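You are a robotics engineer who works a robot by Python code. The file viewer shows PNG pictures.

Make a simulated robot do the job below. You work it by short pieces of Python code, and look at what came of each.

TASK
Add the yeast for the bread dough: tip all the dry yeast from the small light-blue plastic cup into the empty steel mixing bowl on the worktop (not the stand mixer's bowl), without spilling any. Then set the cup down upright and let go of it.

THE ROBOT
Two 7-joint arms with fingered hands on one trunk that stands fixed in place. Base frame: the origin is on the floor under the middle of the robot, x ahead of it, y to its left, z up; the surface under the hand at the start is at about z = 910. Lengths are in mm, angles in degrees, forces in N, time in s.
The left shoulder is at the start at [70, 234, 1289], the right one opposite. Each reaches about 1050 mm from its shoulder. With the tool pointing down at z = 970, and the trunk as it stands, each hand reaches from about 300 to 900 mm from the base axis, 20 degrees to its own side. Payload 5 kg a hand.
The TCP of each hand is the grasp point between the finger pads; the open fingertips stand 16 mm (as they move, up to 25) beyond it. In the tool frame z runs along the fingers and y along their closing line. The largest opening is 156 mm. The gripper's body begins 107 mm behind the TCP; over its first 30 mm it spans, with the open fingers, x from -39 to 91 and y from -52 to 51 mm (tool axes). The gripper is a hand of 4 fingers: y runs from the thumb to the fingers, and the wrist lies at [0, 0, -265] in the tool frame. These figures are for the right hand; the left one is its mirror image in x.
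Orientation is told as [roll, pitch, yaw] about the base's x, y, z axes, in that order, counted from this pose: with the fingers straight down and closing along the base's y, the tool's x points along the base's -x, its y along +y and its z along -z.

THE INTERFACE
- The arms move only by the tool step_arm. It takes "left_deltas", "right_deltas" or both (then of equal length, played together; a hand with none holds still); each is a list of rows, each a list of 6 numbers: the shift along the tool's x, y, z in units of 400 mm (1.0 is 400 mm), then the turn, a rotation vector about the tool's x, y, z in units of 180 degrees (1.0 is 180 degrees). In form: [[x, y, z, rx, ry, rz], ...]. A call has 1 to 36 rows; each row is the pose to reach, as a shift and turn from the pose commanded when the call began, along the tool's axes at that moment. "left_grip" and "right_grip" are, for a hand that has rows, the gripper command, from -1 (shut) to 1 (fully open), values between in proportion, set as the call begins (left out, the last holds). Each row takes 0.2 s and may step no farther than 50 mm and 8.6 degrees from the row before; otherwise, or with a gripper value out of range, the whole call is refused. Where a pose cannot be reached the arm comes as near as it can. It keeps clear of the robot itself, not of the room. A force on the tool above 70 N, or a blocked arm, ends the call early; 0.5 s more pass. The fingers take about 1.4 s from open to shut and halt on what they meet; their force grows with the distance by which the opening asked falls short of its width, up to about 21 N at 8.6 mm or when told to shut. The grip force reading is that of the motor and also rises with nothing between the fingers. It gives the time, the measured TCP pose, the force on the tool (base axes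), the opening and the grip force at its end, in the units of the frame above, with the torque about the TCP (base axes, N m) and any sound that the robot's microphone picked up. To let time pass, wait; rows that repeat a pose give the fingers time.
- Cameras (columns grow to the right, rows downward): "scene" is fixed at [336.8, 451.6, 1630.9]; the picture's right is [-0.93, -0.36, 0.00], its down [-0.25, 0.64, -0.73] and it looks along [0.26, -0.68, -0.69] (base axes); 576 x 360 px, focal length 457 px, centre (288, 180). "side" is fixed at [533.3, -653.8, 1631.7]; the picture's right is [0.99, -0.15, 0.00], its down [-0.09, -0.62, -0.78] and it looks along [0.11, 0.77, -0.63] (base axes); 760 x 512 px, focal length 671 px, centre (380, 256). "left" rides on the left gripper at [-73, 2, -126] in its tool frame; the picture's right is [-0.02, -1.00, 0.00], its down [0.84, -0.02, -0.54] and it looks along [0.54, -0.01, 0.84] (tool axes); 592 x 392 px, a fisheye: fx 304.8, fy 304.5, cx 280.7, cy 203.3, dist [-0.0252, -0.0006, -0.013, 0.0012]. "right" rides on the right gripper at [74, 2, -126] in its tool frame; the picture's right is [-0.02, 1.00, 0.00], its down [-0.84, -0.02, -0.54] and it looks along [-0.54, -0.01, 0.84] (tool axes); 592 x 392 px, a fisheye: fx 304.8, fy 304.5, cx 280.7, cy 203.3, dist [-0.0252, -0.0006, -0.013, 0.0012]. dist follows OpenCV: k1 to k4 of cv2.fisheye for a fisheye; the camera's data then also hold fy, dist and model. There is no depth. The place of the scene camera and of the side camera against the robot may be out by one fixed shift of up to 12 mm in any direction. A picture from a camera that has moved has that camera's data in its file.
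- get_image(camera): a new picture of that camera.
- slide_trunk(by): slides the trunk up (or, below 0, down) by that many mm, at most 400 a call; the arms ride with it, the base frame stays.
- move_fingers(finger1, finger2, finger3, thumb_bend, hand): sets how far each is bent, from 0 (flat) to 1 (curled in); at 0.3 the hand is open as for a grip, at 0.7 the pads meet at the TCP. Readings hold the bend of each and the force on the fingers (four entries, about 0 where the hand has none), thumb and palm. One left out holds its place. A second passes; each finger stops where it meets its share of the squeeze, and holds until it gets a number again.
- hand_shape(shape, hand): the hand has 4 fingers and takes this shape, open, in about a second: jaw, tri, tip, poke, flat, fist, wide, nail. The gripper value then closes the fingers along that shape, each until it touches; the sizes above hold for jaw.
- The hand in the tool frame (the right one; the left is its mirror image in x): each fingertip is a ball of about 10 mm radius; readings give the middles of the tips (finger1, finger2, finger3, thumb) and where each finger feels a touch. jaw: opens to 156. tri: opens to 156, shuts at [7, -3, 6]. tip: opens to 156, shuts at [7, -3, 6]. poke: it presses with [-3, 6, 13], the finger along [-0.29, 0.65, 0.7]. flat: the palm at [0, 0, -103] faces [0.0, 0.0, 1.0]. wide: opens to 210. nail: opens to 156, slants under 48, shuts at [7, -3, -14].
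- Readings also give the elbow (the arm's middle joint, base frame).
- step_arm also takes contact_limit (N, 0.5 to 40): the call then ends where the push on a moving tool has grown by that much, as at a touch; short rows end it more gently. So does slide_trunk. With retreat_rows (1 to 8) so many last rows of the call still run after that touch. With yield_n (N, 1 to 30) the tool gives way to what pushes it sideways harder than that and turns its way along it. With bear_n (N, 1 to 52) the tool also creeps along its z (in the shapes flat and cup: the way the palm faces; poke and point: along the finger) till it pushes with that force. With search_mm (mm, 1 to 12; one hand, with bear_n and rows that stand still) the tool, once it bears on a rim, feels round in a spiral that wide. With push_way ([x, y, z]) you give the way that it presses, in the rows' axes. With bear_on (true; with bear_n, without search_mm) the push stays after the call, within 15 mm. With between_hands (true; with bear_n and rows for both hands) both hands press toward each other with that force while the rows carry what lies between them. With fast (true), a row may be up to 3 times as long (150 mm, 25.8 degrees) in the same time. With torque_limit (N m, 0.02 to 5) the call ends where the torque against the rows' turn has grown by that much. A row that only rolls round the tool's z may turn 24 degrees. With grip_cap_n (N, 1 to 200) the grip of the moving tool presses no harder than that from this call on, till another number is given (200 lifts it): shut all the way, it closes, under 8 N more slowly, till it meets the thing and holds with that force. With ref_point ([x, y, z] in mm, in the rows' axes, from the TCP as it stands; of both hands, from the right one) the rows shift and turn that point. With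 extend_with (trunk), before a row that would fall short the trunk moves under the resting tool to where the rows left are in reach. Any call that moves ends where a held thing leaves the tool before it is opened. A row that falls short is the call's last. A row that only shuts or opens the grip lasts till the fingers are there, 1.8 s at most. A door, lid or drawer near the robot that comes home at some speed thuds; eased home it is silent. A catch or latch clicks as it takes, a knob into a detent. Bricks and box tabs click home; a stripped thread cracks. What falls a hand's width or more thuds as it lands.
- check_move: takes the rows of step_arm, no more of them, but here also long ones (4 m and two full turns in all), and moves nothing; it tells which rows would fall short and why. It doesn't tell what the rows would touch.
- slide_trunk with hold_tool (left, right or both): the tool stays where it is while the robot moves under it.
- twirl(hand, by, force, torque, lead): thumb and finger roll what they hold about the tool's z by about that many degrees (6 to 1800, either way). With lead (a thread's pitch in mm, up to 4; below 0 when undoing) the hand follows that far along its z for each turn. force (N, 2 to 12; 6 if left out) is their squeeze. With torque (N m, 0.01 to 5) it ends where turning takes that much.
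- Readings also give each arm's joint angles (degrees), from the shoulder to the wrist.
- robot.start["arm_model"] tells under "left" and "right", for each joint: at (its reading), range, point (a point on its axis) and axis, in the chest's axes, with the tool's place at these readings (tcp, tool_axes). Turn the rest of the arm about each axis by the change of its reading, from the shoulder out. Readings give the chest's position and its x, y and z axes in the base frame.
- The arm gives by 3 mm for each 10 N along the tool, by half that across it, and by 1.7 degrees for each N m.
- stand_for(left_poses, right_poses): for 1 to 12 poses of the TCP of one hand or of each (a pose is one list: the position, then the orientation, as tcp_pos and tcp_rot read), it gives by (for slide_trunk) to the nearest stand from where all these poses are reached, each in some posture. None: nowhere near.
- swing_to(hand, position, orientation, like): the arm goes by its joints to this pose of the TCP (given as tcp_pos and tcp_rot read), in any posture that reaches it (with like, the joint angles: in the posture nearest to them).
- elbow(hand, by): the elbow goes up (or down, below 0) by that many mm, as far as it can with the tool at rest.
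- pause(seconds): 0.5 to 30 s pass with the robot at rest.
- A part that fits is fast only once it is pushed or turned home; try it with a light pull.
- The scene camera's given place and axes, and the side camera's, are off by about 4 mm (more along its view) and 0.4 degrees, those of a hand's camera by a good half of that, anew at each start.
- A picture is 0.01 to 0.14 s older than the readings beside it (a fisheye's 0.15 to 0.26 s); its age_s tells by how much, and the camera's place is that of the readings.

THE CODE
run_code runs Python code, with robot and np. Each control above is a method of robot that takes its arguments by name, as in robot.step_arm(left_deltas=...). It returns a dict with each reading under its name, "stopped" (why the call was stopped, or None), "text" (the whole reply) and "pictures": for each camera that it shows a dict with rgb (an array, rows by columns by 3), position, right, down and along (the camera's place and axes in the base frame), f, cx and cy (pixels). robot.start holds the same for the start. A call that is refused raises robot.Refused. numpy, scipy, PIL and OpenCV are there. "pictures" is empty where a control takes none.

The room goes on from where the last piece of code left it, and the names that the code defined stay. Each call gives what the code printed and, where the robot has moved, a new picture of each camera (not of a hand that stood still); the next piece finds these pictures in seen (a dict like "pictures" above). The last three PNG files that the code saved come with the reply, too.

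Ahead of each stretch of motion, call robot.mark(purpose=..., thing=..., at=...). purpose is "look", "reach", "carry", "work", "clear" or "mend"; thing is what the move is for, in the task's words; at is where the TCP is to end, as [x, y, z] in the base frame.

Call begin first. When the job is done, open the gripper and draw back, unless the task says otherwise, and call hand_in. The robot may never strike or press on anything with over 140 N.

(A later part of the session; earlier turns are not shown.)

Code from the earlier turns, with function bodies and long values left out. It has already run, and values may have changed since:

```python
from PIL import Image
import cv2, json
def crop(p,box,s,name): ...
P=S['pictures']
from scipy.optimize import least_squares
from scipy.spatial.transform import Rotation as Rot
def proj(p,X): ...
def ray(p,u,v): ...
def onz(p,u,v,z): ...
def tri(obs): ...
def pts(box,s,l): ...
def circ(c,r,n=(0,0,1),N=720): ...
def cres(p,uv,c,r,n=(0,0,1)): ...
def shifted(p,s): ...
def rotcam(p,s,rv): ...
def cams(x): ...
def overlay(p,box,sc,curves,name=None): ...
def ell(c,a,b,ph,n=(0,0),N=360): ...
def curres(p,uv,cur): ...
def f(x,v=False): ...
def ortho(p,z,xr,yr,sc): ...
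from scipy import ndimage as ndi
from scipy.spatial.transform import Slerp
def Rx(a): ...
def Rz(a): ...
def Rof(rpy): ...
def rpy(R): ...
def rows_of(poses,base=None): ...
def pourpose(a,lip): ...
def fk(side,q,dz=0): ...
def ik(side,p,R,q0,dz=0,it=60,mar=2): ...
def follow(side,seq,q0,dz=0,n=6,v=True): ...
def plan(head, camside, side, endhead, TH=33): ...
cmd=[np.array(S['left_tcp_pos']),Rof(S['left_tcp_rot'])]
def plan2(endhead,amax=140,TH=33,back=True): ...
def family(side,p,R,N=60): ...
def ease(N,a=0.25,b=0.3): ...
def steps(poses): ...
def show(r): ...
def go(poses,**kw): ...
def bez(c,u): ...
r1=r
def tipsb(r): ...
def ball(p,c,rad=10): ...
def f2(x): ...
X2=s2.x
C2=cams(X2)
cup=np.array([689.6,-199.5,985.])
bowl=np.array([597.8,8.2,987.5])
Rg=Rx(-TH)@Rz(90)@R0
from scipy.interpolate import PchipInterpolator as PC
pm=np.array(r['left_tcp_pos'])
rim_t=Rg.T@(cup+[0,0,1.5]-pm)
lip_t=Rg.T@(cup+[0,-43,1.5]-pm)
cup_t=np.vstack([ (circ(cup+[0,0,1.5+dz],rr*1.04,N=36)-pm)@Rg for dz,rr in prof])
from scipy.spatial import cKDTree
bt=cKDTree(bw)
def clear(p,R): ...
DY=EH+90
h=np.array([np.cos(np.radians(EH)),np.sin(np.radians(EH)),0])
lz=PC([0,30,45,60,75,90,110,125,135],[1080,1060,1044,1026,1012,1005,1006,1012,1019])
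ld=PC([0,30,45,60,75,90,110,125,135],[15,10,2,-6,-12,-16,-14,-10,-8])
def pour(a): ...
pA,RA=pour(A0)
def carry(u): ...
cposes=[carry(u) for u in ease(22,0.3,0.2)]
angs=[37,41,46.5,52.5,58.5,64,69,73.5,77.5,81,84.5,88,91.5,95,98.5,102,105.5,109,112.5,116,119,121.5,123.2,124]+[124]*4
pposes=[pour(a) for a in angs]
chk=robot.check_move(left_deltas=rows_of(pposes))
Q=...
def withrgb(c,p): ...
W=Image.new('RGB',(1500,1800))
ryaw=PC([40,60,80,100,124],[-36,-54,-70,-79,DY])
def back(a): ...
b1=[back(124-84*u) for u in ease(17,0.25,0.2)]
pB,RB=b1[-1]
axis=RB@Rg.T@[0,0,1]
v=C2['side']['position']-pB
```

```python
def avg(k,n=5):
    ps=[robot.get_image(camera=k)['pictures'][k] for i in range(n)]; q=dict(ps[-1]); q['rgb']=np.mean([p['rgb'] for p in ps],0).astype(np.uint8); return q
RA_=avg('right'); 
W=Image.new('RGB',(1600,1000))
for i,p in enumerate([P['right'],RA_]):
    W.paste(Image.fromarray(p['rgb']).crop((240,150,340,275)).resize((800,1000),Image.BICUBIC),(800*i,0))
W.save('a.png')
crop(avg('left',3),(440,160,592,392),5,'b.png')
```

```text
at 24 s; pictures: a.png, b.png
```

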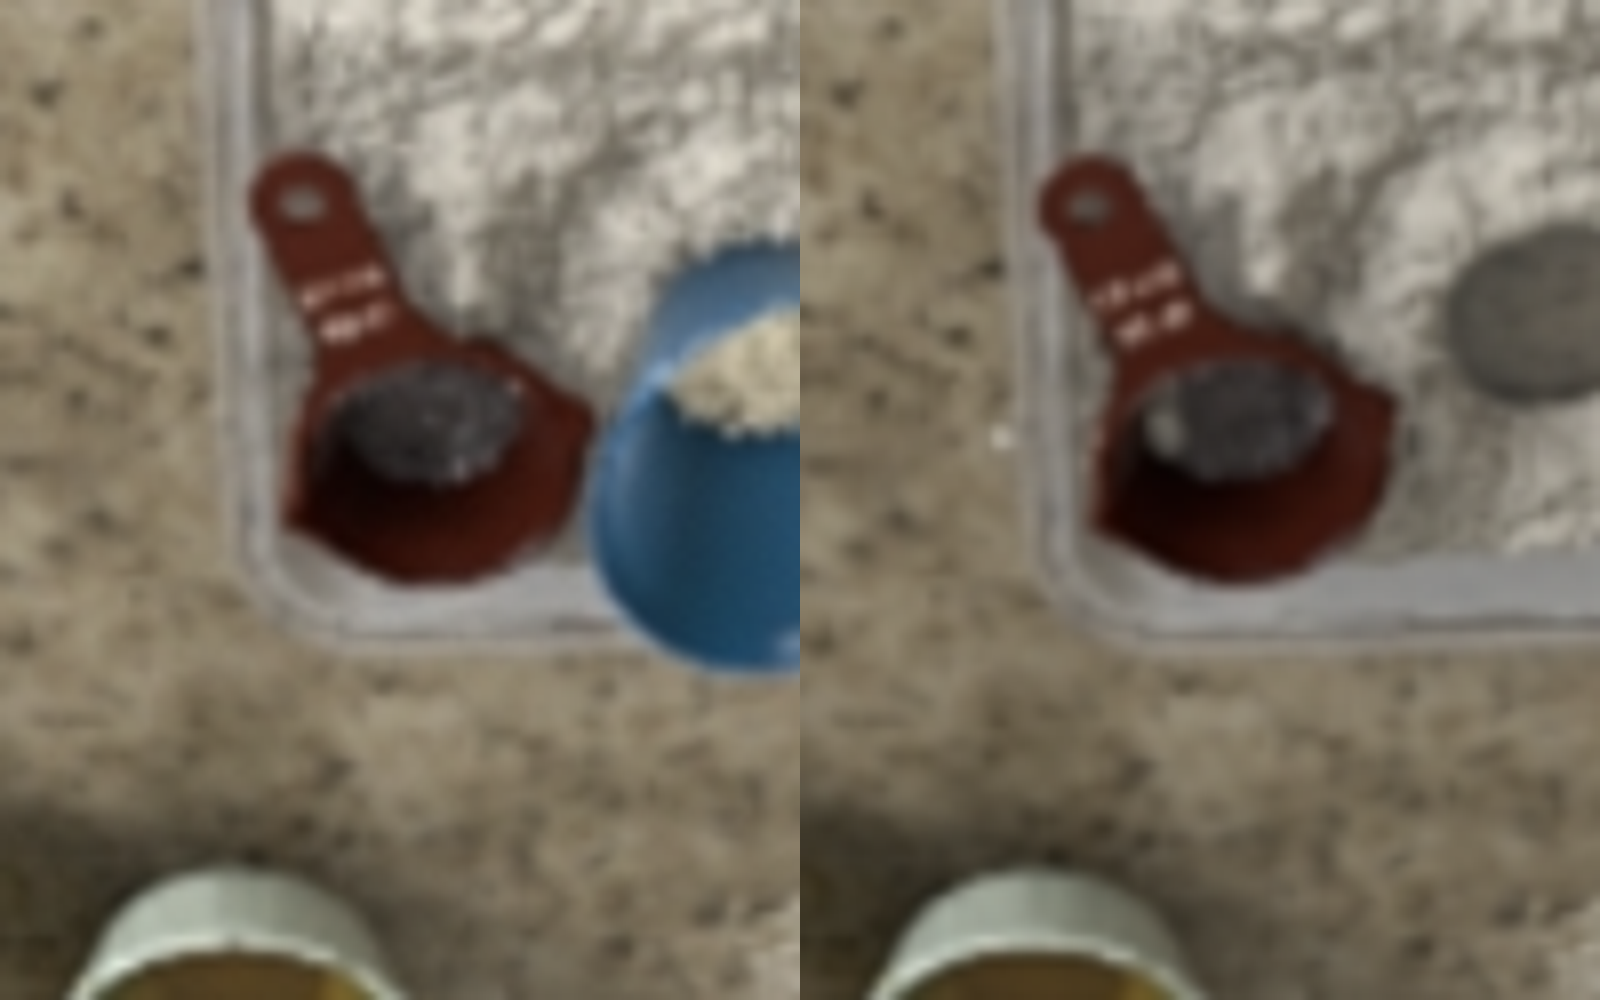

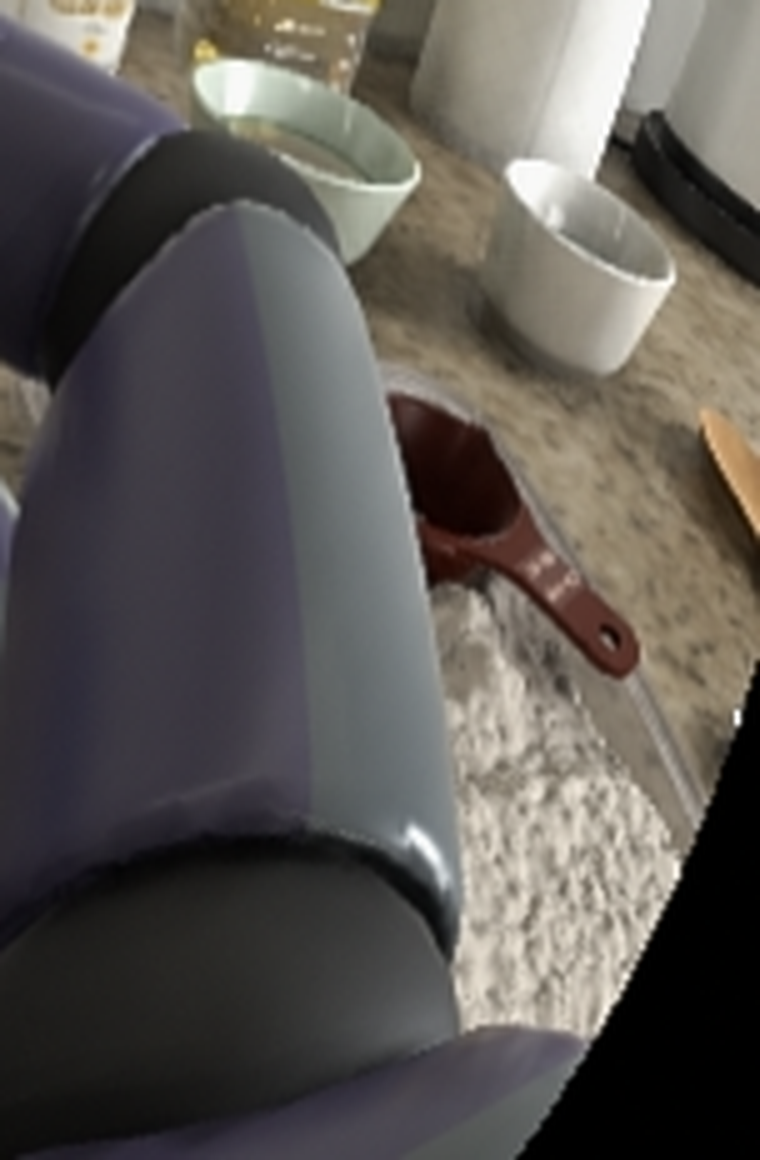

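```python
SC=withrgb(C2['scene'],avg('scene',3)); SD=withrgb(C2['side'],avg('side',3))
crop(SC,(0,160,180,300),7,'a.png'); crop(SD,(490,170,640,340),7,'b.png')
# worktop height from its pattern, seen by the fixed cameras and the start picture of the right camera
def g(im): a=np.array(im.convert('L')).astype(float); return ndi.gaussian_filter(a,2)-ndi.gaussian_filter(a,10)
def ortho0(p,z,xr,yr):
    XX,YY=np.meshgrid(np.arange(*xr),np.arange(*yr)); q=proj(p,np.c_[XX.ravel(),YY.ravel(),np.full(XX.size,z)])-0.5
    return Image.fromarray(cv2.remap(p['rgb'],q[:,0].reshape(XX.shape).astype('f'),q[:,1].reshape(XX.shape).astype('f'),cv2.INTER_CUBIC))
for z in range(904,922,2):
    a,b,c=[g(ortho0(p,z,(740,850),(-130,-50))).ravel() for p in (SC,SD,C2['right'])]
    print(z,np.corrcoef([a,b,c])[[0,0,1],[1,2,2]])
```

```text
904 [-0.09  0.06  0.36]
906 [0.06 0.25 0.53]
908 [0.47 0.51 0.69]
910 [0.87 0.72 0.82]
912 [0.67 0.7  0.9 ]
914 [0.21 0.45 0.9 ]
916 [0.02 0.19 0.83]
918 [-0.02  0.    0.7 ]
920 [-0.   -0.11  0.54]
at 24 s; pictures: a.png, b.png
```

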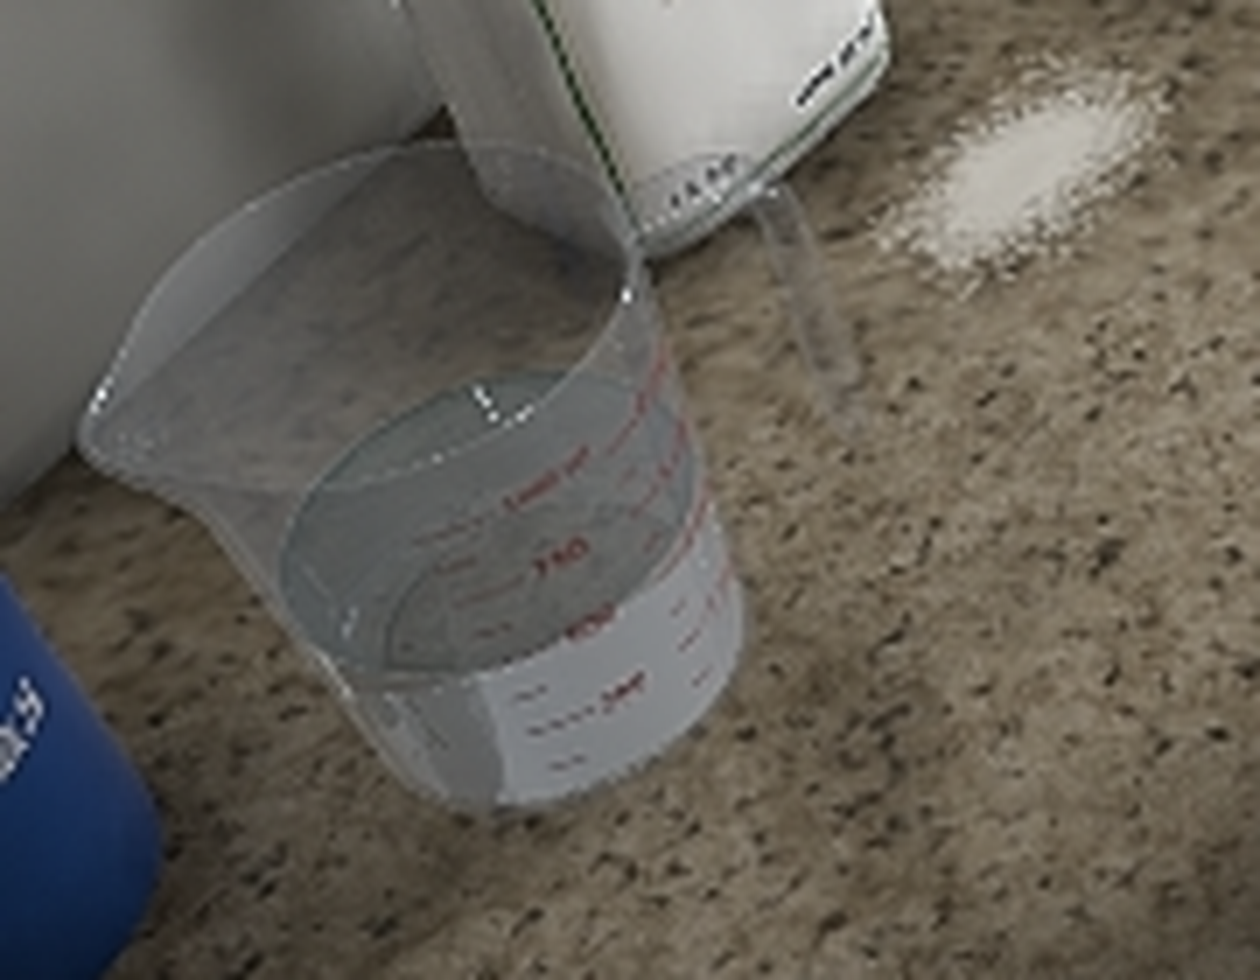

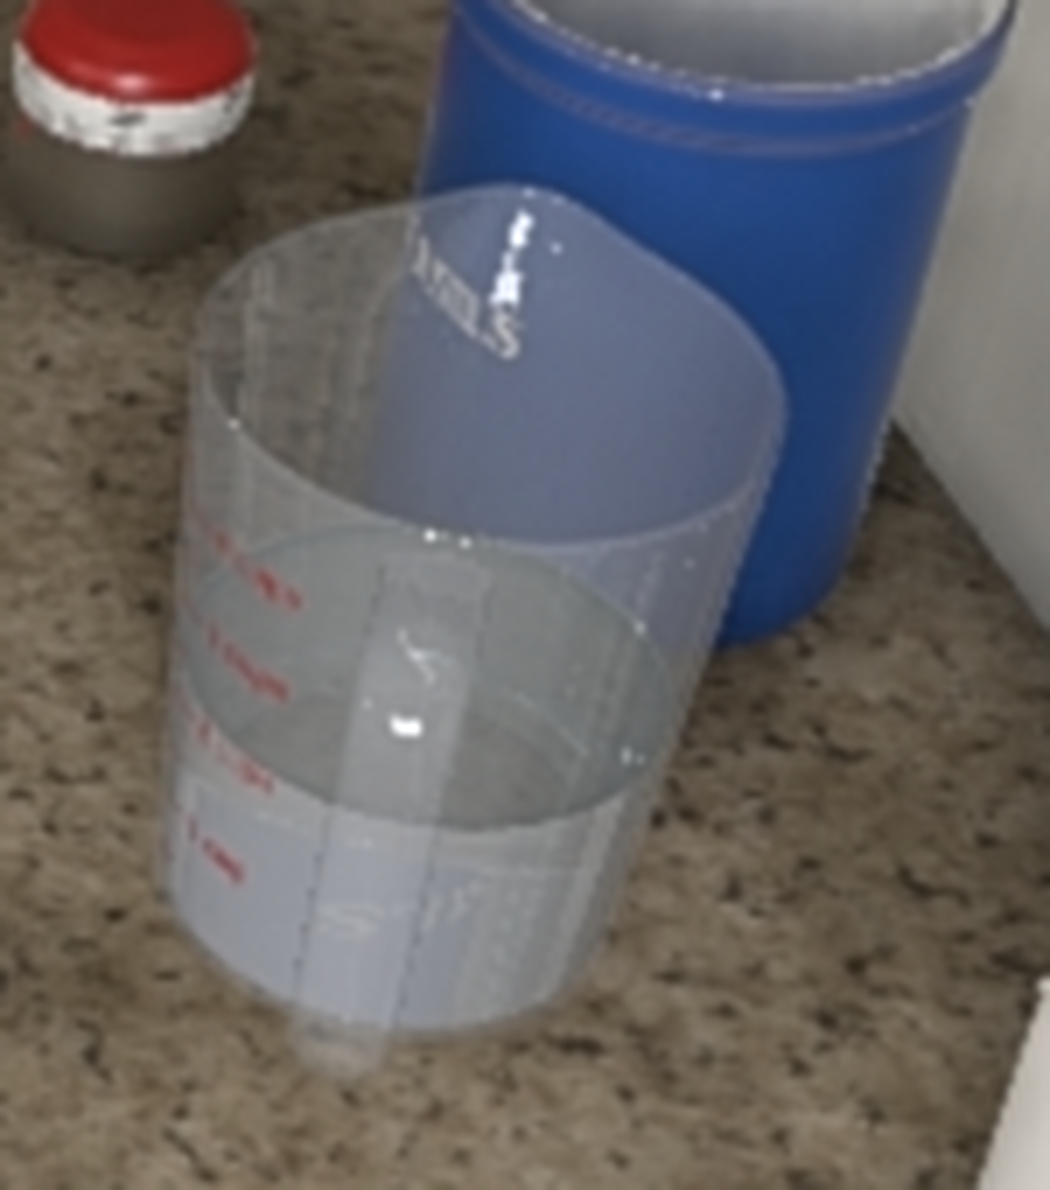

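```python
hb,e=tri([(SC,850/7,160+435/7),(SD,490+340/7,170+1070/7)]); print('handle end',hb,e)
ht,e=tri([(SC,770/7,160+190/7),(SD,490+405/7,170+722/7)]); print('handle top',ht,e)
jc,e=tri([(SC,385/7,160+315/7),(SD,490+490/7,170+378/7)]); print('jug rim centre',jc,e)
jug=np.vstack([circ([jc[0],jc[1],z],rr,N=60) for z,rr in[(912,54),(950,57),(990,60),(1030,63),(jc[2],66)]]+[circ(hb+(ht-hb)*u,11,N=12) for u in np.linspace(0,1,12)]+[circ(ht+(jc-ht)*u,11,N=12) for u in np.linspace(0,.45,6)])
tray=np.array([[x,-157,941] for x in range(565,740,5)]+[[738+28*np.cos(t),-185+28*np.sin(t),941] for t in np.linspace(0,np.pi/2,10)]+[[766,y,941] for y in range(-290,-185,5)])
trees={'bowl':bt,'jug':cKDTree(jug),'tray':cKDTree(tray)}
fing=np.array([[x+dx,sg*(y+dy),z] for x in(-22,22) for dx in(-12,12) for sg in(-1,1) for y,z in[(58,7),(70,-14),(70,-32),(70,-49),(52,-72),(35,-95)] for dy in(-11,12)]+[[x,y,17] for x in(-22,22) for y in(-58,58)])
body=np.array([[x,y,z] for x in(-42,42) for y in(-52,0,52) for z in(-103,-130,-165)]+[[55,0,z] for z in(-110,-150)]+[[x,y,z] for x in(-92,-62) for y in(-18,18) for z in(-110,-145)])
allh=np.vstack([fing,body])
foot_t=Rg.T@(cup+[0,0,1.5-71]-pm)
res=[]
for x in range(740,830,10):
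  for y in range(-150,-40,10):
    for yw in range(-30,61,10):
        R=Rz(yw)@Rg; p=np.array([x,y,911])-R@foot_t
        pts_=p+np.vstack([allh,cup_t])@R.T
        c=[t.query(pts_)[0].min() for t in trees.values()]
        reach=np.linalg.norm(p-265*R[:,2]-[70,234,1290])
        if reach<745: res.append((min(c),x,y,yw,*c,reach))
res=np.array(sorted(res,reverse=True)); print(np.round(res[:12])); print(np.round(res[res[:,3]<=10][:8]))
```

```text
handle end [863.85   3.22 938.6 ] [array([-0.6, -0.4]), array([-0.8,  0.5])]
handle top [ 861.52    1.77 1035.99] [array([-0.7, -0.4]), array([-0.8,  0.6])]
jug rim centre [ 907.08   85.89 1053.12] [array([-0.6, -0.4]), array([-0.6,  0.5])]
[[  29.  770.  -80.   50.   29.   31.   30.  637.]
 [  28.  770.  -70.   60.   32.   28.   33.  627.]
 [  27.  760.  -70.   60.   27.   38.   33.  618.]
 [  27.  790. -110.   10.   29.   27.   27.  730.]
 [  26.  760.  -80.   50.   26.   38.   29.  627.]
 [  26.  770.  -60.   60.   28.   26.   41.  624.]
 [  26.  780.  -90.   40.   26.   30.   26.  660.]
 [  25.  770.  -80.   60.   37.   31.   25.  631.]
 [  25.  760.  -80.   60.   32.   40.   25.  622.]
 [  25.  750.  -80.   60.   27.   50.   25.  613.]
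 [  25.  760.  -90.   40.   25.   45.   26.  641.]
 [  24.  770. -100.   30.   26.   39.   24.  668.]]
[[  27.  790. -110.   10.   29.   27.   27.  730.]
 [  23.  800. -130.   10.   49.   29.   23.  745.]
 [  23.  790. -120.   10.   35.   32.   23.  732.]
 [  23.  800. -120.   10.   43.   23.   23.  742.]
 [  22.  780. -110.   10.   22.   31.   27.  720.]
 [  20.  780. -110.    0.   20.   24.   27.  743.]
 [  20.  780. -120.   10.   28.   41.   20.  723.]
 [  20.  790. -100.   10.   24.   20.   33.  727.]]
at 24 s; pictures: none, as the robot has not moved
```

```python
robot.mark(purpose='work',thing='right the light-blue cup over the steel mixing bowl',at=list(pB))
r=go(b1)
Q={k:avg(k,3) for k in ('left','side','right','scene')}
crop(Q['side'],(290,210,450,400),6,'a.png'); crop(Q['left'],(100,20,470,392),3,'b.png'); crop(Q['scene'],(160,160,340,320),6,'c.png')
```

```text
clock: 27.6
left_tcp_pos: [641.0, -3.7, 1072.5]
left_tcp_rot: [0.0, -7.9, 54.0]
left_force: [0.2, 0.1, 0.3]
left_torque: [-0.02, 0.03, -0.01]
left_width: 58.7
left_grasp_force: 6.2
left_shape: jaw
left_bend: [0.56, 0.52, 0.51, 0.57]
left_finger forces: [5.0, 2.9, 4.4, 0.0, 3.3, 0.1]
left_fingertips: [[-21.7, 36.7, 5.4], [22.6, 46.2, 7.5], [21.6, -46.9, 6.1], [-22.5, -35.3, 5.8]]
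left_touch: [[-18.1, 30.2, 6.9], [21.5, 37.6, 3.1], [21.9, -40.5, 3.8], [-16.9, -29.6, 5.9]]
left_joint angles: [105.3, 20.7, -104.1, 77.1, -81.7, 87.5, 18.5]
left_elbow: [403.1, 330.0, 1370.6]
right_tcp_pos: [493.4, -290.6, 1239.7]
right_tcp_rot: [0.0, 0.0, -0.1]
right_force: [0.7, 0.7, -0.1]
right_torque: [-0.01, -0.04, -0.02]
right_width: 156.0
right_grasp_force: 0.1
right_shape: jaw
right_bend: [0.3, 0.3, 0.3, 0.3]
right_finger forces: [0.1, 0.1, 0.1, 0.1, 0.0, 0.0]
right_fingertips: [[22.1, 86.0, 5.5], [-21.9, 86.9, 6.9], [-21.9, -86.4, 6.3], [21.8, -87.1, 6.5]]
right_joint angles: [-5.7, 128.9, 16.6, 107.7, -50.6, 85.9, 114.2]
right_elbow: [126.5, -500.6, 1513.0]
left joints allow a turn about the tool's z of: [190.0, -150.0]
trunk travel left (down, up): [-675.0, 265.0]
chest position: [0.4, -0.6, 1289.8]
chest axes: [[1.0, 0.0, -0.0003], [0.0, 1.0, 0.0003], [0.0003, -0.0003, 1.0]]
at 28 s; pictures: scene, left, side, a.png, b.png, c.png
```

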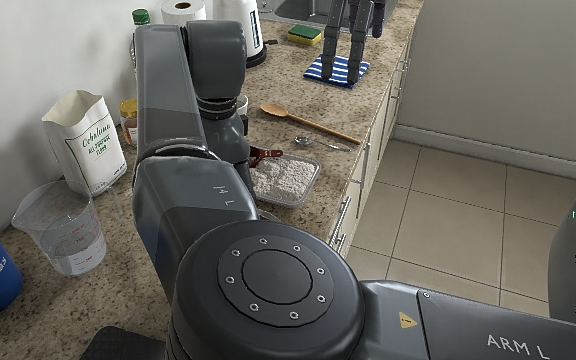

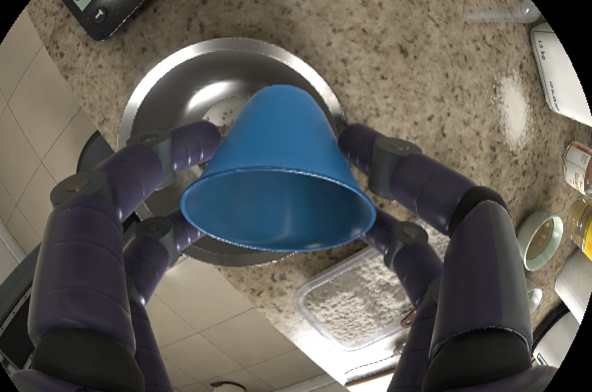

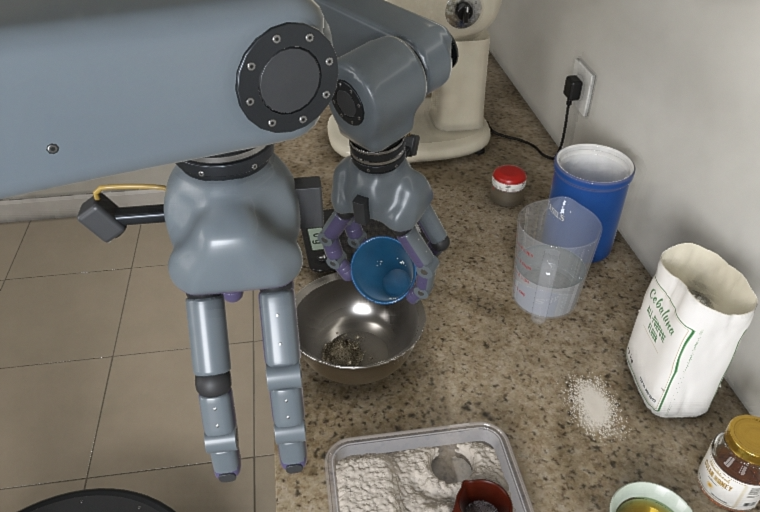

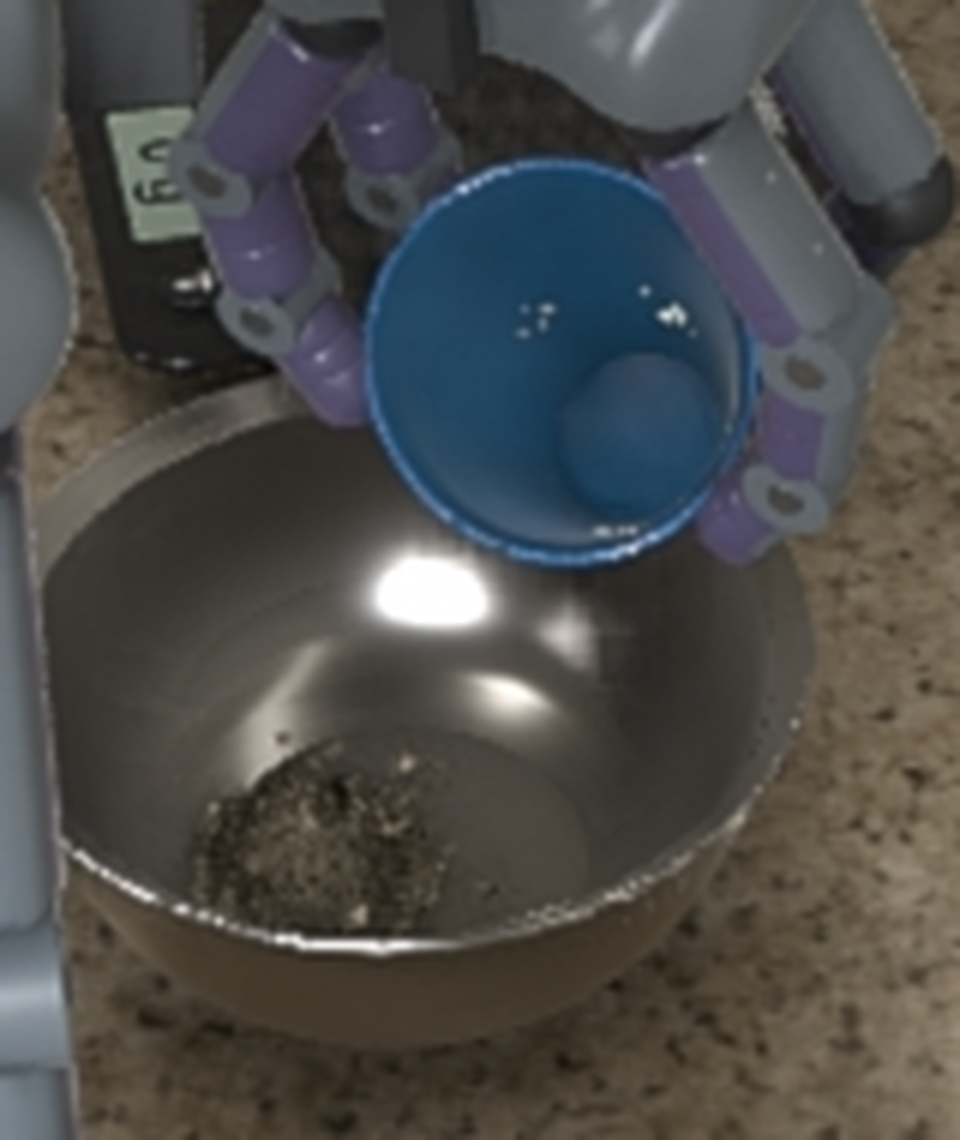

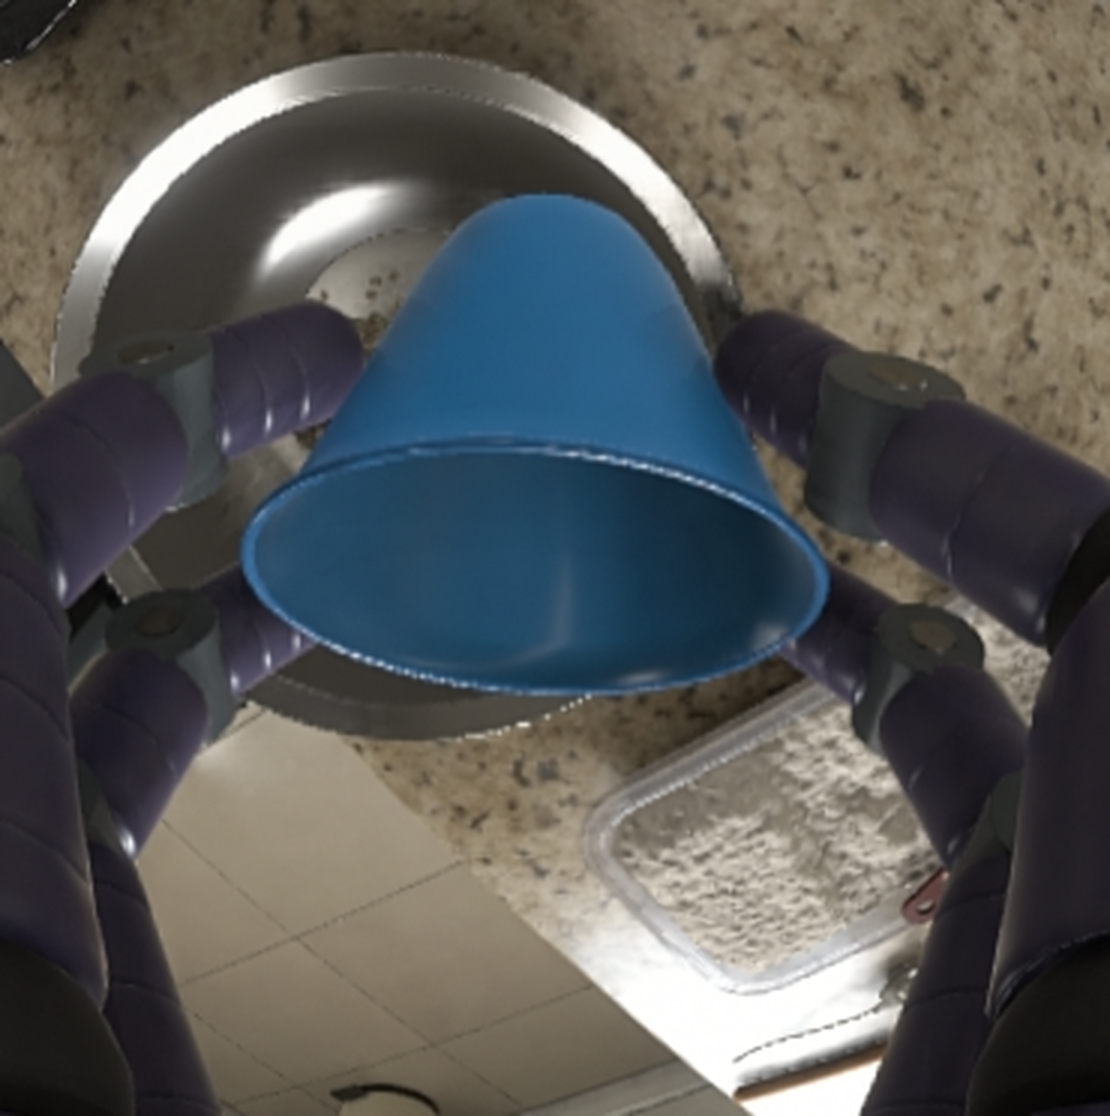

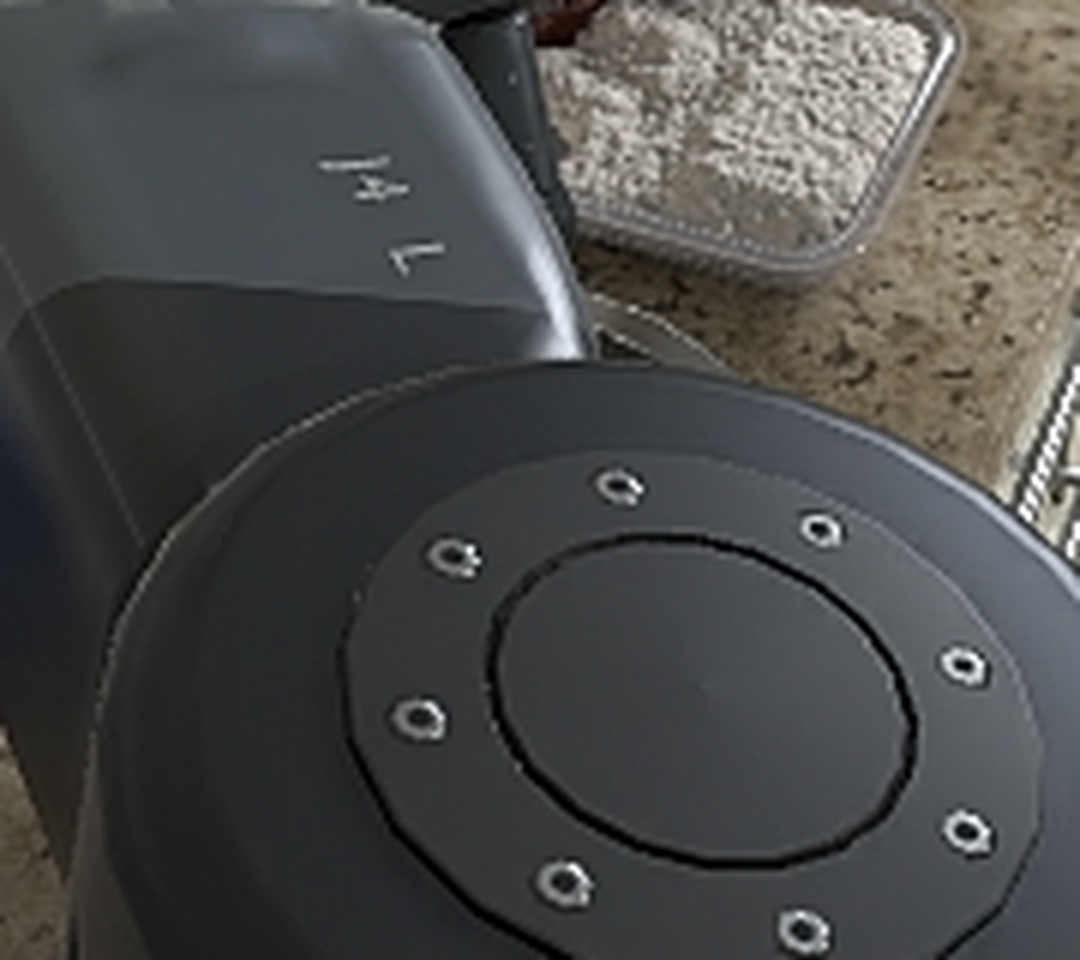

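```python
rB=r; pmB=np.array(r['left_tcp_pos']); RmB=Rof(r['left_tcp_rot'])
# hand camera with the correction found at the close view, carried along with the tool
Rt1=Rof(r1['left_tcp_rot']); Mrel=RmB@Rt1.T
CLB=rotcam(Q['left'],Mrel@X2[36:39],Mrel@X2[39:42]); CSB=withrgb(C2['side'],Q['side'])
rimL=pts((100,20),3,[(241,555),(262,505),(330,462),(430,440),(540,436),(660,455),(760,495),(815,540),(830,580),(805,635),(720,680),(600,697),(480,688),(370,662),(280,615)])
rimS=pts((290,210),6,[(364,350),(385,260),(460,185),(560,156),(650,178),(760,370),(735,465),(660,540),(570,567),(480,545),(400,465)])
botS=pts((290,210),6,[(560,440),(585,380),(650,352),(705,378),(722,425),(590,500),(640,517)])
def cupmodel(x):
    Rc=RmB@Rg.T@Rot.from_rotvec(np.radians(x[3:6])).as_matrix(); c=pmB+RmB@(rim_t+x[:3])
    return c,Rc,c+ell([0,0,0],X2[3],X2[34],X2[35])@Rc.T,c+ell([0,0,-x[9]],x[10]*1.05,x[10]*.95,X2[35])@Rc.T
def f3(x):
    c,Rc,rim,bot=cupmodel(x); cs=shifted(CSB,x[6:9])
    return np.r_[curres(CLB,rimL,rim)/.6,curres(cs,rimS,rim)/.4,curres(cs,botS,bot)/.6,x[6:9]/2,(x[9]-68)/3]
s3=least_squares(f3,np.r_[np.zeros(9),68,19]); print(s3.x,np.std(s3.fun))
c,Rc,rim,bot=cupmodel(s3.x)
for H in (66,68,70,72):
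    q=proj(CLB,c+ell([0,0,-H],21,19,X2[35])@Rc.T); print(H,(q[np.argmin(q[:,1])]-[100,20])*3)
```

```text
[-1.58  1.81 -1.55 -3.16 -0.55 -6.4   0.57  0.14 -1.45 66.86 19.38] 0.6835338902389037
66 [538.29 213.34]
68 [538.51 206.27]
70 [538.73 199.34]
72 [538.94 192.53]
at 28 s; pictures: none, as the robot has not moved
```

```python
cupR_t=RmB.T@Rc; foot_t=RmB.T@(c+Rc@[0,0,-71.5]-pmB)
Rs=Rz(10)@Rg; ax=Rs@cupR_t[:,2]; rv=np.cross(ax,[0,0,1]); Rs=Rot.from_rotvec(rv/np.linalg.norm(rv)*np.arccos(ax[2])).as_matrix()@Rs
spot=np.array([788,-112,911.]); ps=spot-Rs@foot_t; print(ps,rpy(Rs))
p0,Ra=cmd[0].copy(),cmd[1].copy(); sl=Slerp([0,1],Rot.from_matrix([Ra,Rs])); ru=PC([0,0.35,0.72,1],[0,0.62,1,1])
ctrl=[p0,p0+[50,-62,6],ps+[-6,2,118],ps+[0,0,85],ps+[0,0,6]]
dposes=[(bez(ctrl,u),sl(np.clip(float(ru(u)),0,1)).as_matrix()) for u in ease(19,0.3,0.4)]
print(steps(dposes))
worst=999
for p,R in dposes:
    pp=p+np.vstack([allh,cup_t])@R.T; cl=[t.query(pp)[0].min() for t in trees.values()]; worst=min(worst,min(cl))
print('least clearance',worst)
chk=robot.check_move(left_deltas=rows_of(dposes+[(ps-[0,0,4],Rs)])); print(chk['text'])
if 'every row is in reach' in chk['text'] and worst>18:
    robot.mark(purpose='carry',thing='set the light-blue cup down upright on the worktop',at=list(ps))
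    r=go(dposes)
    if r['stopped'] is None:
        r=go([(ps+[0,0,6-1.25*i],Rs) for i in range(1,9)],contact_limit=2.0)
    Q={k:avg(k,2) for k in ('left','side','scene')}
    crop(Q['side'],(430,280,630,480),5,'a.png'); crop(Q['left'],(100,20,470,280),3,'b.png')
```

```text
[ 788.57 -108.84  966.76] [  0.43  28.81 100.22]
(np.float64(21.15150578161755), np.float64(6.994071998815131))
least clearance 29.7088380030115
every row is in reach
left fingertips at the last pose, as now bent (base frame): [[750.0, -99.0, 947.0], [749.0, -138.0, 968.0], [839.0, -122.0, 967.0], [820.0, -86.0, 946.0]]
clock: 31.8
left_tcp_pos: [789.1, -107.9, 970.7]
left_tcp_rot: [0.1, 28.5, 100.0]
left_force: [-0.9, 0.3, 0.5]
left_torque: [0.01, 0.03, 0.0]
left_width: 58.8
left_grasp_force: 6.0
left_shape: jaw
left_bend: [0.56, 0.52, 0.51, 0.57]
left_finger forces: [4.9, 3.0, 4.4, 0.0, 3.0, 0.0]
left_fingertips: [[-21.7, 36.7, 5.4], [22.6, 44.0, 5.8], [21.6, -46.9, 6.1], [-21.7, -33.6, 6.2]]
left_touch: [[-16.6, 31.3, 6.0], [20.6, 38.1, 3.2], [22.0, -39.6, 3.4], [-17.1, -28.8, 6.1]]
left_joint angles: [82.5, 9.1, -93.7, 39.4, -66.9, 63.9, 33.2]
left_elbow: [418.8, 256.4, 1237.5]
right_tcp_pos: [493.2, -290.4, 1239.8]
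right_tcp_rot: [0.0, 0.0, -0.1]
right_force: [-0.1, 0.2, 0.2]
right_torque: [0.0, -0.01, -0.06]
right_width: 156.0
right_grasp_force: 0.1
right_shape: jaw
right_bend: [0.3, 0.3, 0.3, 0.3]
right_finger forces: [0.0, 0.1, 0.1, 0.1, 0.1, 0.0]
right_fingertips: [[22.1, 86.0, 5.5], [-21.9, 86.9, 6.9], [-21.9, -86.4, 6.3], [21.8, -87.1, 6.5]]
right_joint angles: [-5.7, 128.9, 16.6, 107.7, -50.6, 85.9, 114.2]
right_elbow: [126.5, -500.6, 1513.0]
left joints allow a turn about the tool's z of: [200.0, -140.0]
trunk travel left (down, up): [-675.0, 265.0]
chest position: [0.2, -0.4, 1289.8]
chest axes: [[1.0, 0.0, -0.0002], [0.0, 1.0, 0.0001], [0.0002, -0.0001, 1.0]]
clock: 33.8
left_tcp_pos: [789.5, -108.9, 966.4]
left_tcp_rot: [0.1, 28.5, 100.0]
left_force: [0.6, 0.0, -0.7]
left_torque: [-0.03, -0.02, 0.02]
left_width: 52.0
left_grasp_force: 6.3
left_shape: jaw
left_bend: [0.59, 0.54, 0.54, 0.59]
left_finger forces: [3.0, 2.3, 3.2, 0.1, 2.3, 0.1]
left_fingertips: [[-21.4, 31.9, 5.0], [22.4, 40.0, 6.0], [21.7, -41.8, 4.5], [-22.2, -30.0, 4.5]]
left_touch: [[-16.8, 27.0, 3.9], [19.1, 33.6, 2.9], [20.9, -34.1, 3.0], [-15.9, -23.7, 5.2]]
left_joint angles: [82.1, 8.7, -93.7, 38.8, -66.9, 63.6, 32.8]
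left_elbow: [419.3, 252.2, 1237.4]
right_tcp_pos: [493.0, -290.5, 1239.9]
right_tcp_rot: [0.0, 0.0, -0.1]
right_force: [-0.9, 0.5, 0.3]
right_torque: [0.01, -0.02, 0.0]
right_width: 156.0
right_grasp_force: 0.0
right_shape: jaw
right_bend: [0.3, 0.3, 0.3, 0.3]
right_finger forces: [0.0, 0.1, 0.1, 0.1, 0.0, 0.0]
right_fingertips: [[22.1, 86.0, 5.5], [-21.9, 86.9, 6.9], [-21.9, -86.4, 6.3], [21.8, -87.1, 6.5]]
right_joint angles: [-5.7, 128.9, 16.6, 107.7, -50.6, 85.9, 114.2]
right_elbow: [126.5, -500.6, 1513.0]
left joints allow a turn about the tool's z of: [200.0, -140.0]
trunk travel left (down, up): [-675.0, 265.0]
chest position: [-0.0, -0.5, 1289.8]
chest axes: [[1.0, 0.0, 0.0], [0.0, 1.0, 0.0001], [0.0, -0.0001, 1.0]]
stopped in row 7 (left hand): the force on the tool changed by as much as was asked; the commanded pose now lies on the row's line, as far along as the tool got
at 35 s; pictures: scene, left, side, a.png, b.png
```

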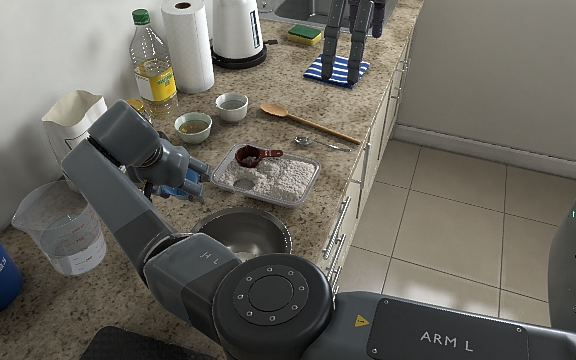

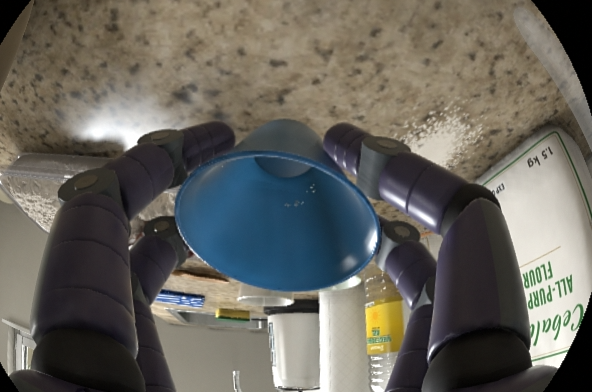

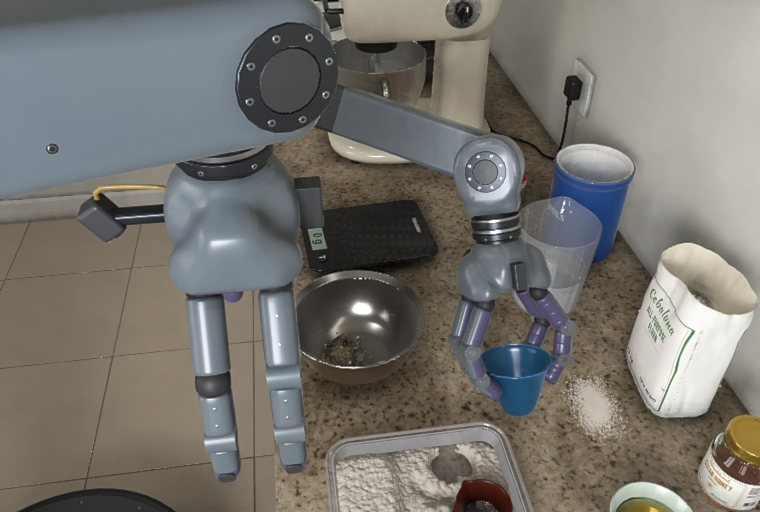

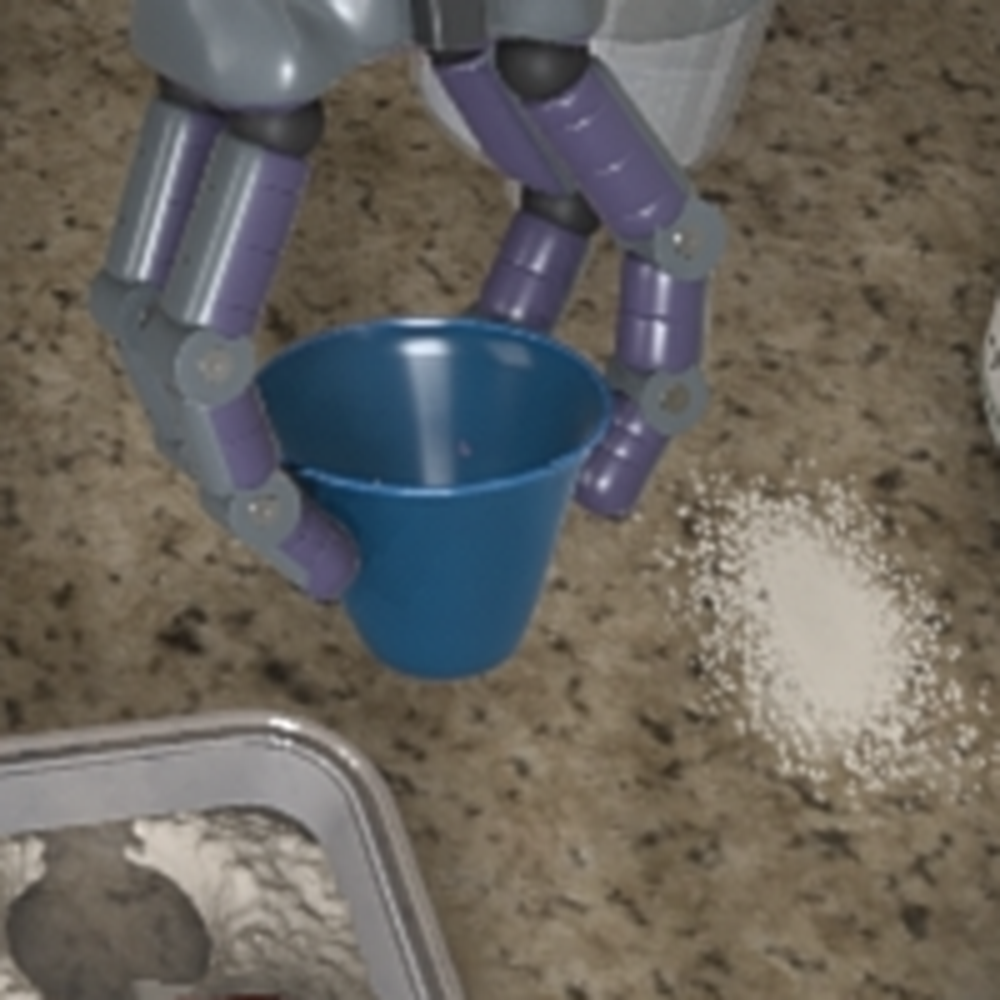

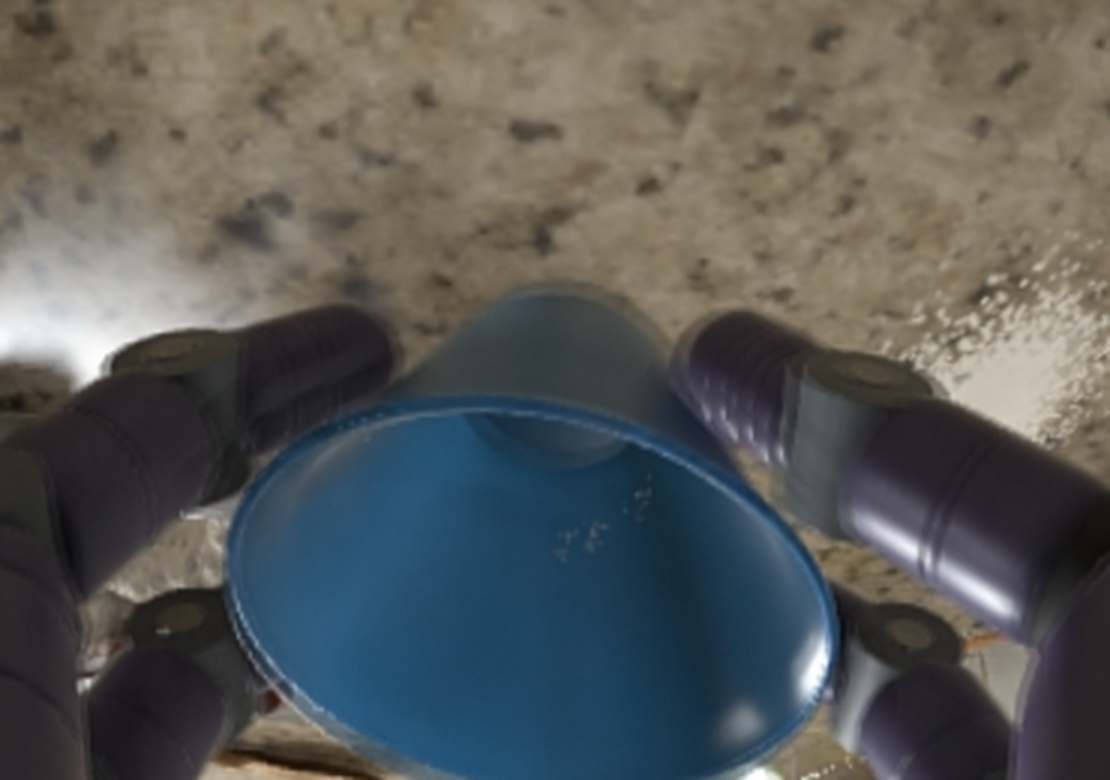

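```python
rC=r
Q={k:robot.get_image(camera=k)['pictures'][k] for k in ('left','side','scene','right')}
crop(Q['side'],(450,310,590,440),8,'a.png'); crop(Q['left'],(130,90,430,320),4,'b.png'); crop(Q['right'],(320,180,430,300),8,'c.png')
print(cmd[0],rpy(cmd[1]))
```

```text
[ 789.5 -108.9  966.4] [  0.1  28.5 100. ]
at 38 s; pictures: a.png, b.png, c.png
```

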